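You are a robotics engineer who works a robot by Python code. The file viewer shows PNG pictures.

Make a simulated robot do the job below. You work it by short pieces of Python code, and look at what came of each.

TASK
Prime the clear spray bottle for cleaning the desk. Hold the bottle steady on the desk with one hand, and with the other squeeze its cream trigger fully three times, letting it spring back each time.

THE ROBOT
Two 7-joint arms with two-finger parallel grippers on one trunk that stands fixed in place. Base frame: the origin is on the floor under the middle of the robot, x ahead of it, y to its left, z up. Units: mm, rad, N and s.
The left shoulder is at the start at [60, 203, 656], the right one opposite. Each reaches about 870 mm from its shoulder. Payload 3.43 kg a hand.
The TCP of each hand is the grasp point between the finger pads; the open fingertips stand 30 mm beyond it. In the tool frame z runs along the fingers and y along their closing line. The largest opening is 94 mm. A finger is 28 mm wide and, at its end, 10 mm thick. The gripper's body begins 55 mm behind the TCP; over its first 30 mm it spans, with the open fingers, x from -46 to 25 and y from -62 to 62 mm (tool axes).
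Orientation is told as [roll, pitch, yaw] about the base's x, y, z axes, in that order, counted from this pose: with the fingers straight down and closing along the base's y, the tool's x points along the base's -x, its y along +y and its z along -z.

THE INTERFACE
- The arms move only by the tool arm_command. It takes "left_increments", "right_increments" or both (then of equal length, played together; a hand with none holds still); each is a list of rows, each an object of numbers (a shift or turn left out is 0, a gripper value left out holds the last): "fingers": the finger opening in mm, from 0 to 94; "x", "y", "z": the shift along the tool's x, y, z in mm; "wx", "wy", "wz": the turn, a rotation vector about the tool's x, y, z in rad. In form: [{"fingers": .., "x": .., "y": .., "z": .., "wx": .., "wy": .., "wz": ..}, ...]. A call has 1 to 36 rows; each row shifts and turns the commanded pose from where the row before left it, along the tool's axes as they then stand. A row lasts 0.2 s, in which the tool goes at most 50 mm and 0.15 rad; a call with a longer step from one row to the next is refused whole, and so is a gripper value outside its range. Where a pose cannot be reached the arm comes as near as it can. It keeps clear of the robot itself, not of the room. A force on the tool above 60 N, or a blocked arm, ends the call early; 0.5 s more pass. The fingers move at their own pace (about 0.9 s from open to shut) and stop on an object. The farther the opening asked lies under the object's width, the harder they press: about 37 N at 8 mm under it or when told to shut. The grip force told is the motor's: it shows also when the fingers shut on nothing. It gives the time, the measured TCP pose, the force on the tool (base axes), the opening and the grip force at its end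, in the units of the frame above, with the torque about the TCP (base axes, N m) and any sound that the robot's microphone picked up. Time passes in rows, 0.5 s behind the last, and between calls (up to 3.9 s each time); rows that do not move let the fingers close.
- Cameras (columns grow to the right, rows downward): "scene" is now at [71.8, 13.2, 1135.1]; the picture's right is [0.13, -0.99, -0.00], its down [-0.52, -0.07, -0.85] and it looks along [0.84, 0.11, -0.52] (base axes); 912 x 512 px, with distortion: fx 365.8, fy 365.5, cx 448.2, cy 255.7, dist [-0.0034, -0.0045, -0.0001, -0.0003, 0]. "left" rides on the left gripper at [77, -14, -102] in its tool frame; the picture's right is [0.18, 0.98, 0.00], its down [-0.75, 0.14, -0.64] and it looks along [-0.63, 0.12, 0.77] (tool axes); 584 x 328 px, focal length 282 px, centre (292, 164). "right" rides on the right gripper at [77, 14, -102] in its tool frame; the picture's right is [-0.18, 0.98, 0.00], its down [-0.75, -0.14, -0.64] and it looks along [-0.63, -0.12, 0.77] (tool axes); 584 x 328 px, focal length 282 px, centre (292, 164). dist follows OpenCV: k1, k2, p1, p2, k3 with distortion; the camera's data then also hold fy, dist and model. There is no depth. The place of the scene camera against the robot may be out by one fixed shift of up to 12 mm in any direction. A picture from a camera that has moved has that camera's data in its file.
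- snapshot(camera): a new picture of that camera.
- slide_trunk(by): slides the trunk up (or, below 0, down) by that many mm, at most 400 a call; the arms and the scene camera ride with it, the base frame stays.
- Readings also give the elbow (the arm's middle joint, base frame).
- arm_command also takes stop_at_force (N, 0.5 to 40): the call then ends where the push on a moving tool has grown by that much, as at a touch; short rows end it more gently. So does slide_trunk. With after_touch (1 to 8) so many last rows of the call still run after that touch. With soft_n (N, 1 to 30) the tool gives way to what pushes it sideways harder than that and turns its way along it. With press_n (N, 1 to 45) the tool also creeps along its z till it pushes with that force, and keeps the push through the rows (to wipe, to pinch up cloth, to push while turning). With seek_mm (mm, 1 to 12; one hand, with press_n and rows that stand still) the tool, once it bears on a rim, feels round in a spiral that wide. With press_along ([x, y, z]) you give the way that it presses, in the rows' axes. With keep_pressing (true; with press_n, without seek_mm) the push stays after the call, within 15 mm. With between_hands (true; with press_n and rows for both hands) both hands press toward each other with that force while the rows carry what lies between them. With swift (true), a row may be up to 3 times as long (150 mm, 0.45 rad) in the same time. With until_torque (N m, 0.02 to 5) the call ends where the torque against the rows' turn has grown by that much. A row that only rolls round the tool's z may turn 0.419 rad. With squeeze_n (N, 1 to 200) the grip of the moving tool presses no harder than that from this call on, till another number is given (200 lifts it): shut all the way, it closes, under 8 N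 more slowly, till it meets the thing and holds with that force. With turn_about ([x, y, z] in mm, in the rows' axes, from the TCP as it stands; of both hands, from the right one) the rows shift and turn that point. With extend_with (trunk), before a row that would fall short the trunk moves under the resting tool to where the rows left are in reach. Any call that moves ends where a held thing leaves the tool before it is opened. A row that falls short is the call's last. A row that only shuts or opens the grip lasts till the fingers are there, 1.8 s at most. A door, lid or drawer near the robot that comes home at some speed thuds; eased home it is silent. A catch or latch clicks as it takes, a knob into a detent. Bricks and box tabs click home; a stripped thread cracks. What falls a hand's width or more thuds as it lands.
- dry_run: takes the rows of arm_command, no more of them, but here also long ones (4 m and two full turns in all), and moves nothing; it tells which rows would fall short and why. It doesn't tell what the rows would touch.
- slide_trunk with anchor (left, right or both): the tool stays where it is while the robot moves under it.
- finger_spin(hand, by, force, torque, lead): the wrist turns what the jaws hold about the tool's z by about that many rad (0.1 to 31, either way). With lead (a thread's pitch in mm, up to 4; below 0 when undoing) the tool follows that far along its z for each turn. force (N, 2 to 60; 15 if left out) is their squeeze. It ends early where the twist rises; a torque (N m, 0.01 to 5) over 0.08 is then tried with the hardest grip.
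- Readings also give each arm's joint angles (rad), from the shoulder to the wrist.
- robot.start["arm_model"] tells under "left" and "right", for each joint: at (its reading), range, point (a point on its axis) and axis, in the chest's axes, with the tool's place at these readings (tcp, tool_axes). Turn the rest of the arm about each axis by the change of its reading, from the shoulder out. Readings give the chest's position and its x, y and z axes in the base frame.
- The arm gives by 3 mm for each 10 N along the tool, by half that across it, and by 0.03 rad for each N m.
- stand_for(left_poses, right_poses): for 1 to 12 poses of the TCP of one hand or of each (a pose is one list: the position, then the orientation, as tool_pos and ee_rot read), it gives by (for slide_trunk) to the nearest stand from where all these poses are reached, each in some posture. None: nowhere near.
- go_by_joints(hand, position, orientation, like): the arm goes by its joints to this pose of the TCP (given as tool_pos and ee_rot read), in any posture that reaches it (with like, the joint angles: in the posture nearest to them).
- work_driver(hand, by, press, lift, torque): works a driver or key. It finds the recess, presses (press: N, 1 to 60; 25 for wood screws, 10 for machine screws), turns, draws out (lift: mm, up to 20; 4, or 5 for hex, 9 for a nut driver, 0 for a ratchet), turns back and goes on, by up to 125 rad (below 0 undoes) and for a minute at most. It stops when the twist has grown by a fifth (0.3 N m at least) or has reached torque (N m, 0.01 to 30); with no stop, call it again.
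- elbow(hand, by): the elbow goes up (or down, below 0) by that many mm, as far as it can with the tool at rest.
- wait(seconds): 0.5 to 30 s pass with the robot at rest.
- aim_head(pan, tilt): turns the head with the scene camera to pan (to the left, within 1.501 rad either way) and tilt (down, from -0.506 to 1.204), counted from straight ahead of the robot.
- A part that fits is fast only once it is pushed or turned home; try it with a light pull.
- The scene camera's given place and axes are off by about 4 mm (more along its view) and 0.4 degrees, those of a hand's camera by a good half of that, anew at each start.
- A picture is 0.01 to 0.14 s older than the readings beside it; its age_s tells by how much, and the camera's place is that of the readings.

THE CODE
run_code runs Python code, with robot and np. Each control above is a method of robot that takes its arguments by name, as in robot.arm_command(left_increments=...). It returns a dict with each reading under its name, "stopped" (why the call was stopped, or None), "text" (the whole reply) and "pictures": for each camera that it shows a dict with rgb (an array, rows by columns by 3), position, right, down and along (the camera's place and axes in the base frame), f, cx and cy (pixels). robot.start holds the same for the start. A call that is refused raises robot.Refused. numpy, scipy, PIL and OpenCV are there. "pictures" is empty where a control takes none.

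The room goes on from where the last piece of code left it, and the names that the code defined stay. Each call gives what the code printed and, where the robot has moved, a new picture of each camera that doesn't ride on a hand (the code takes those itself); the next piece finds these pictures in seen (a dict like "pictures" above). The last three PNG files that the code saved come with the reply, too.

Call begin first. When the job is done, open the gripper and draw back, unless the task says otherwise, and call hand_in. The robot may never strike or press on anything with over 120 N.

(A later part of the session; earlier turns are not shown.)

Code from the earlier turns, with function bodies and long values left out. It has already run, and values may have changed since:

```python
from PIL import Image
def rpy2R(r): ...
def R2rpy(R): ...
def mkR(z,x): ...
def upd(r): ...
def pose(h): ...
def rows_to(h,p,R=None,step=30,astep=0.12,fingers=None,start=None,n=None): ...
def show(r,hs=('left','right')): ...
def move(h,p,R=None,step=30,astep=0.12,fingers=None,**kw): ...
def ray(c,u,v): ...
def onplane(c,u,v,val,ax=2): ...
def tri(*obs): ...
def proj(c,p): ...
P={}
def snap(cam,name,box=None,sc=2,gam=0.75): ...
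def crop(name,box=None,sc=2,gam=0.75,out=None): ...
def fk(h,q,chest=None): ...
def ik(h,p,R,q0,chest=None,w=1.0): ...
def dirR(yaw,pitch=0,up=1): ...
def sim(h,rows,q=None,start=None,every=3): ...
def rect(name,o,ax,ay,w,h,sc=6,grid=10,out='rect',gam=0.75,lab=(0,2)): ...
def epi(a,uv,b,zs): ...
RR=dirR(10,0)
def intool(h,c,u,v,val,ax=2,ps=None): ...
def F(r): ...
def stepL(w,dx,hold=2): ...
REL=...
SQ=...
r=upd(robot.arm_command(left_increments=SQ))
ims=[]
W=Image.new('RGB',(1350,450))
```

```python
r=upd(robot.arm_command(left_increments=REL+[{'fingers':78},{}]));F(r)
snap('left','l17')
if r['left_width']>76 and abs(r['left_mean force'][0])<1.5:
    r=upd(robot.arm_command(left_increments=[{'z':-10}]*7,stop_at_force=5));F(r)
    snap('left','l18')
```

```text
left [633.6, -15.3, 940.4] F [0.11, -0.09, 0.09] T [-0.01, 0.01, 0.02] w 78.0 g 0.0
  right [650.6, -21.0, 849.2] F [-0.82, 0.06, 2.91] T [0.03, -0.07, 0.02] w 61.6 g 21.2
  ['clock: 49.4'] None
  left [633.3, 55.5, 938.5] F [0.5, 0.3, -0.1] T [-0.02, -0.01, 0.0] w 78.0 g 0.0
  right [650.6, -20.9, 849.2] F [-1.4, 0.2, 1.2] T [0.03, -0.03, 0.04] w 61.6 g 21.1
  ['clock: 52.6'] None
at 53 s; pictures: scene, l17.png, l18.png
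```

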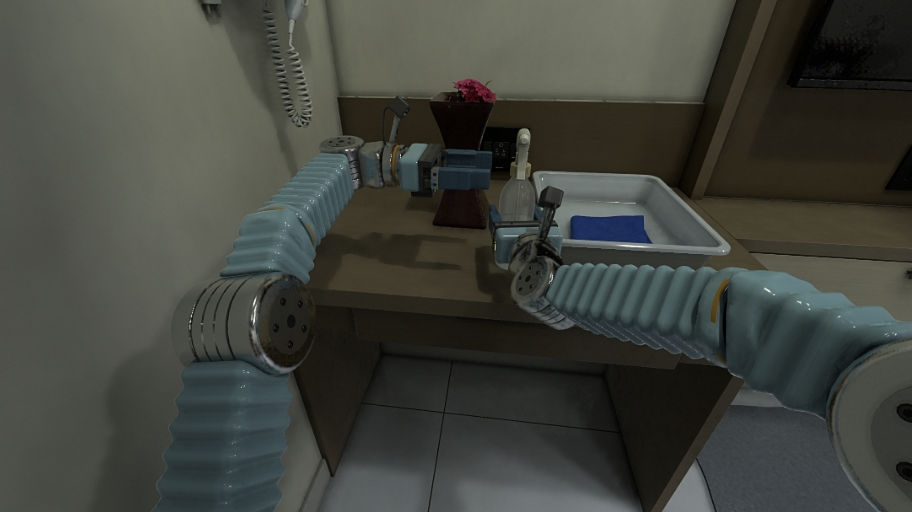

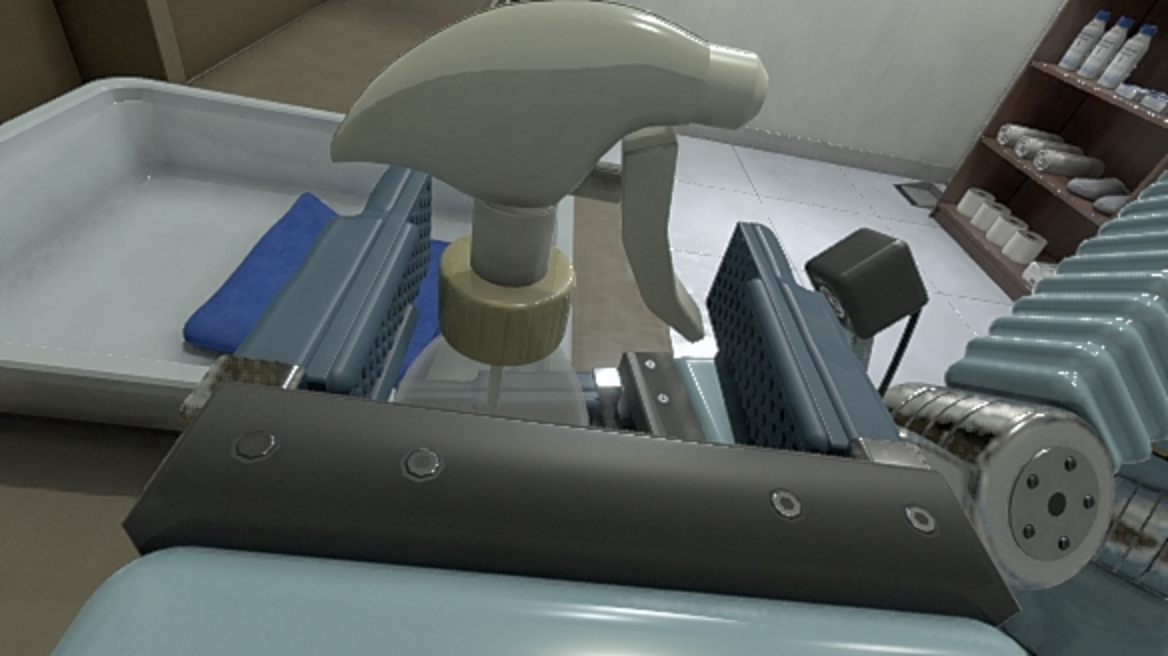

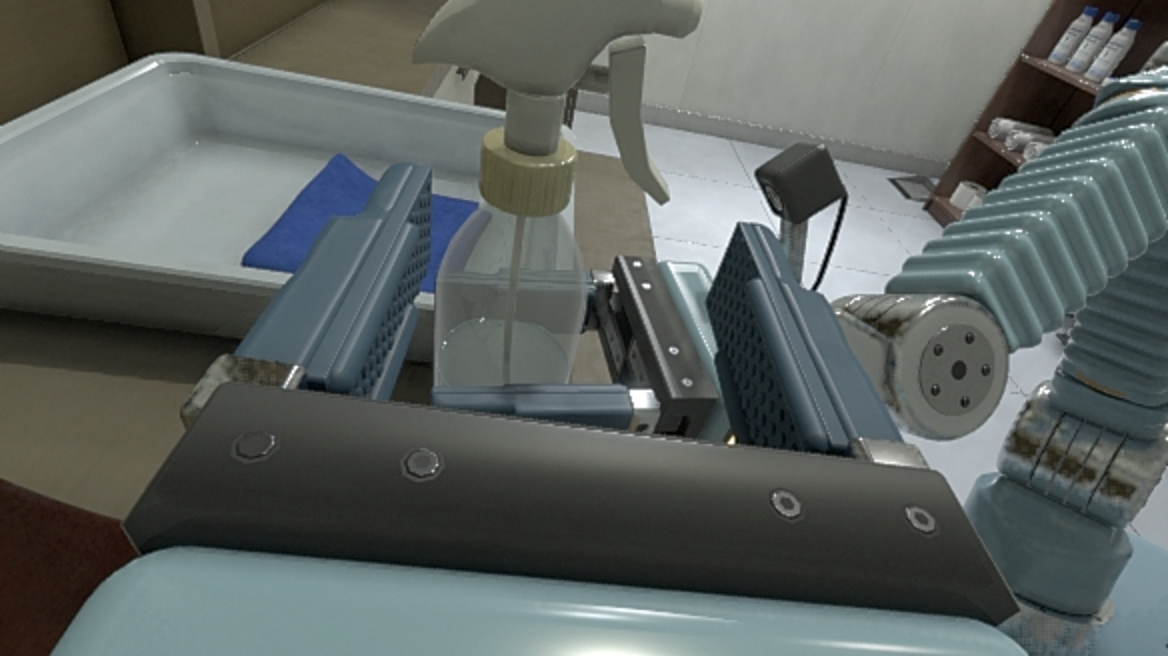

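```python
r=move('left',[590,110,980],dirR(-68,0),step=15,astep=0.07,fingers=94)
r=upd(robot.arm_command(right_increments=[{'fingers':64},{},{'fingers':72},{'fingers':86},{},{}]));F(r)
if r['right_width']>83:
    r=upd(robot.arm_command(right_increments=[{'z':-12}]*9,stop_at_force=5));F(r)
snap('left','l19')
```

```text
stopped None clock 54.2
left tool_pos=[590.3, 108.6, 981.7] ee_rot=[2.718, 1.569, -1.614] contact_force=[0.3, 0.5, -0.2] ft_torque=[0.01, 0.01, -0.01] width=94.3 grasp_force=0.0 elbow=[195.5, 281.5, 964.6] joint angles=[-0.307, 0.305, -0.353, 1.323, 1.346, 1.208, 1.517]
  left [590.4, 108.1, 981.2] F [-0.12, -0.16, -0.07] T [0.02, 0.0, 0.01] w 94.3 g 0.0
  right [651.4, -22.9, 849.8] F [-0.11, -0.07, 0.09] T [-0.04, 0.0, -0.01] w 86.6 g 0.1
  ['clock: 55.7'] None
  left [590.5, 109.1, 980.6] F [-0.1, 0.3, -0.8] T [-0.01, 0.03, 0.01] w 94.3 g 0.1
  right [544.4, -41.2, 848.5] F [-1.7, 0.0, 0.1] T [0.01, -0.03, -0.04] w 86.6 g 0.0
  ['clock: 60.5'] None
at 61 s; pictures: scene, l19.png
```

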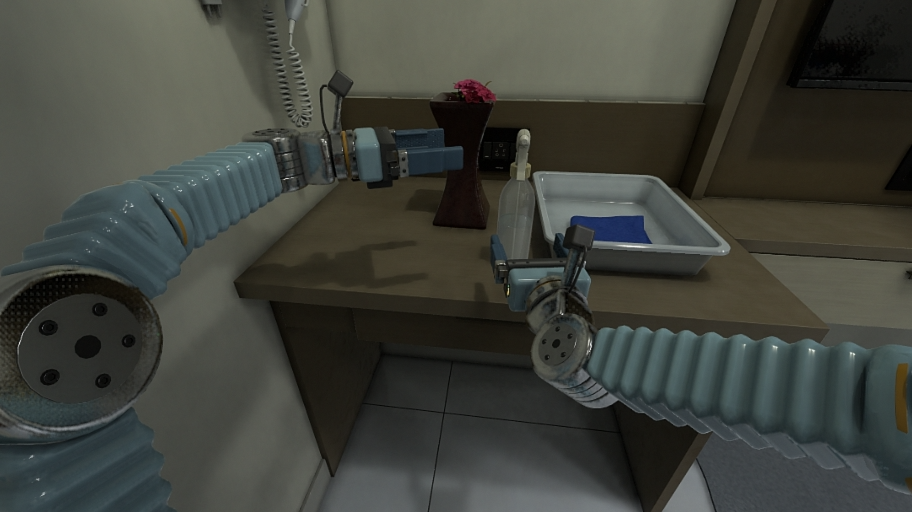

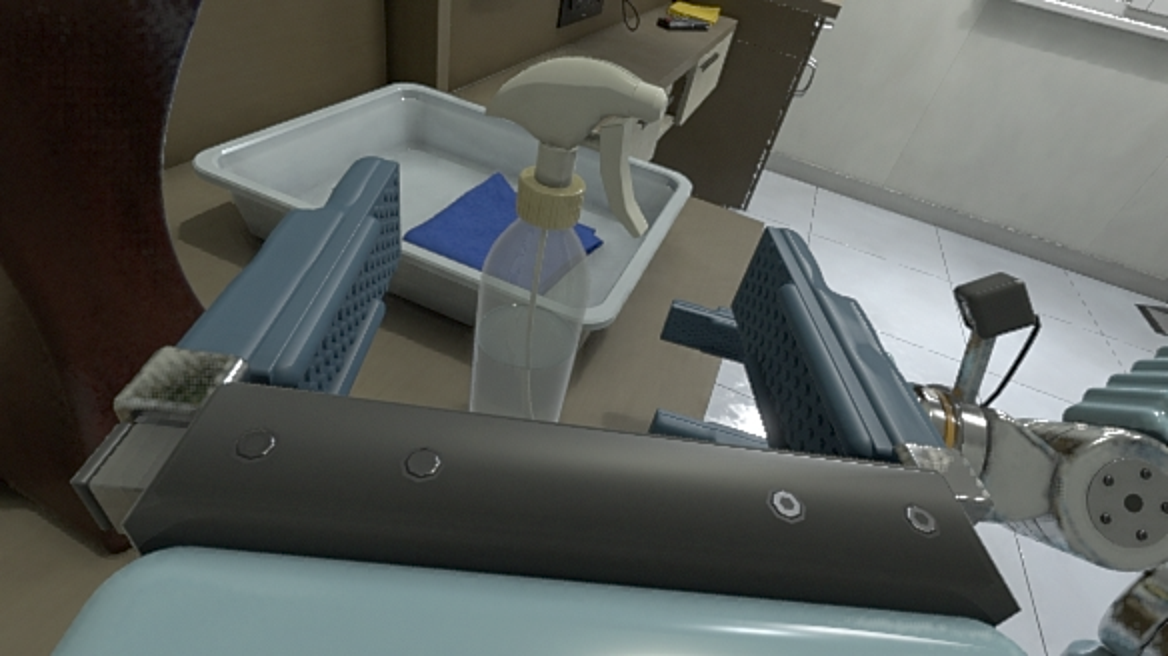

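```python
rows=rows_to('right',[490,-130,920],RR,step=20)
t=robot.dry_run(right_increments=rows)['text'];print(t)
if 'every row' in t: r=move('right',[490,-130,920],RR,step=20,fingers=94)
r=move('left',[520,120,1000],dirR(-45,0),step=20,astep=0.08)
snap('scene','sE',(420,70,680,300),3)
a=P['s1']['rgb'][70:300,420:620];b=P['sE']['rgb'][70:300,420:620]
Image.fromarray((255*(np.hstack([a,b])/255.)**.75).astype(np.uint8)).resize((1200,690),Image.BICUBIC).save('cmp.png')
snap('left','lE')
```

```text
every row is in reach
stopped None clock 62.4
right tool_pos=[490.1, -129.8, 920.2] ee_rot=[-3.09, 1.569, 0.23] contact_force=[-0.4, 0.5, 0.2] ft_torque=[0.05, 0.04, 0.0] width=94.0 grasp_force=0.2 elbow=[32.0, -349.6, 968.2] joint angles=[-0.649, -0.229, -0.122, 2.251, 0.771, -0.534, 2.093]
stopped None clock 64.1
left tool_pos=[519.4, 118.2, 999.2] ee_rot=[1.784, 1.569, -2.14] contact_force=[-0.7, 0.6, -0.3] ft_torque=[0.0, -0.04, 0.04] width=94.3 grasp_force=0.0 elbow=[62.9, 331.2, 975.4] joint angles=[-0.483, -0.11, -0.258, 1.787, 1.25, 0.531, 1.517]
at 64 s; pictures: scene, sE.png, cmp.png, lE.png
```

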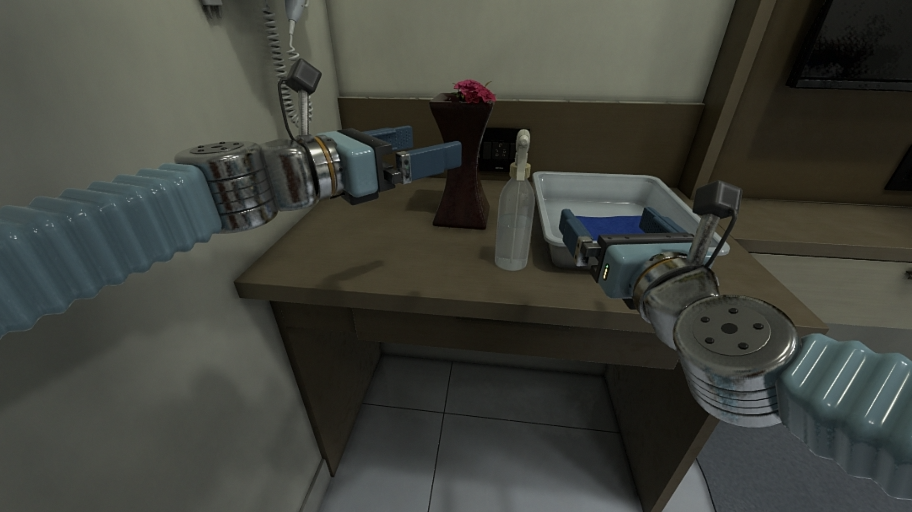

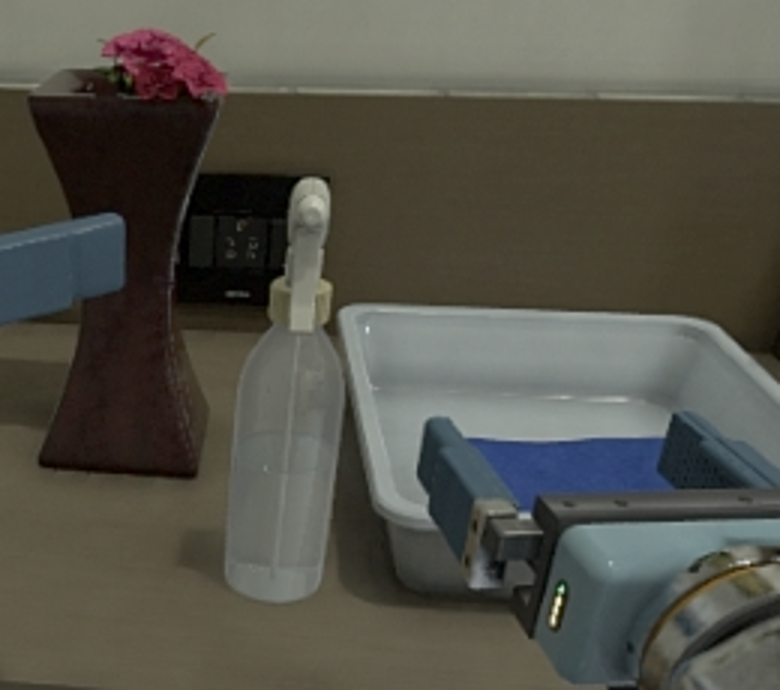

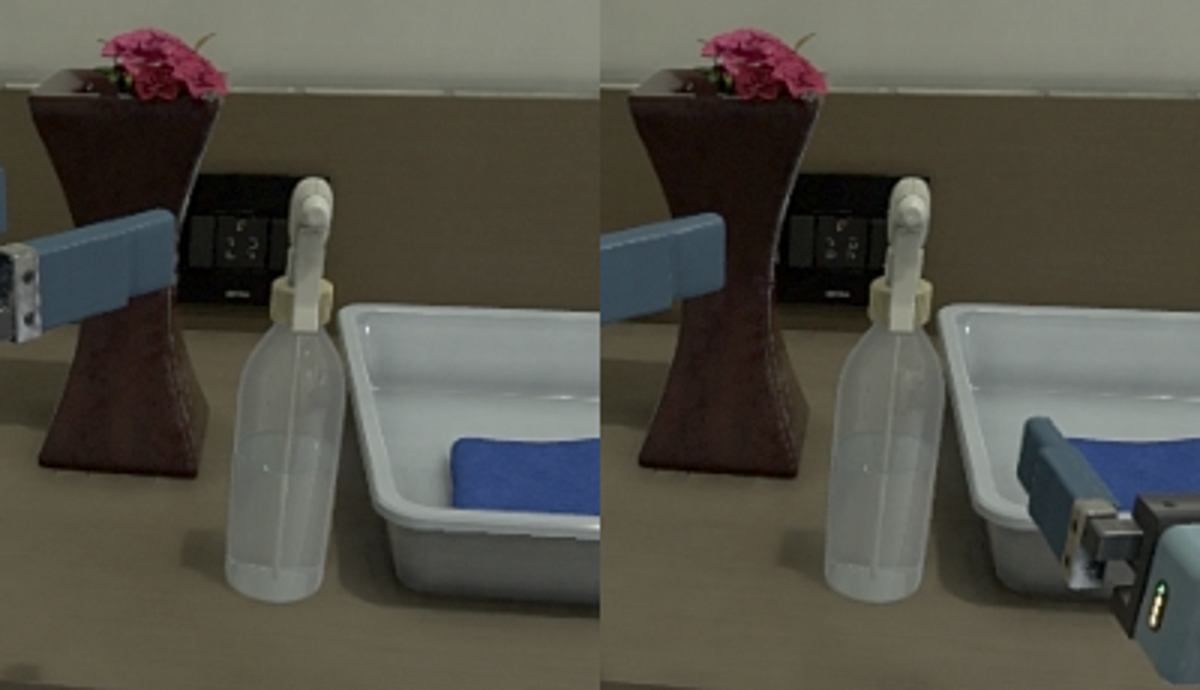

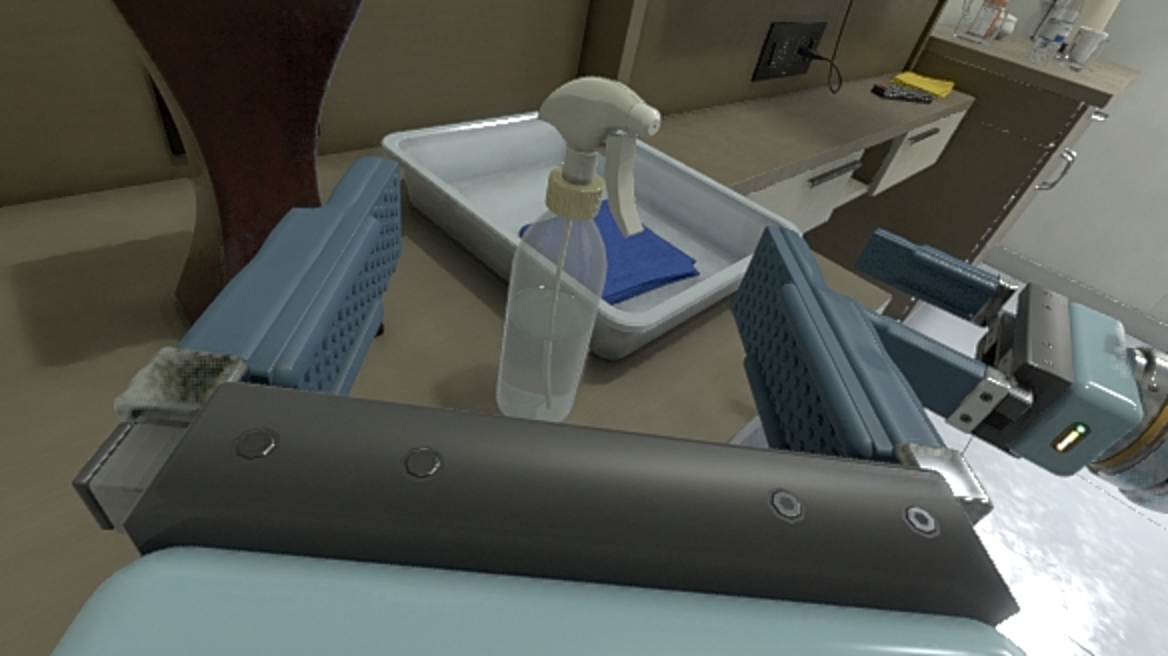

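Request:
hand_in()

```text
Handed in.
```

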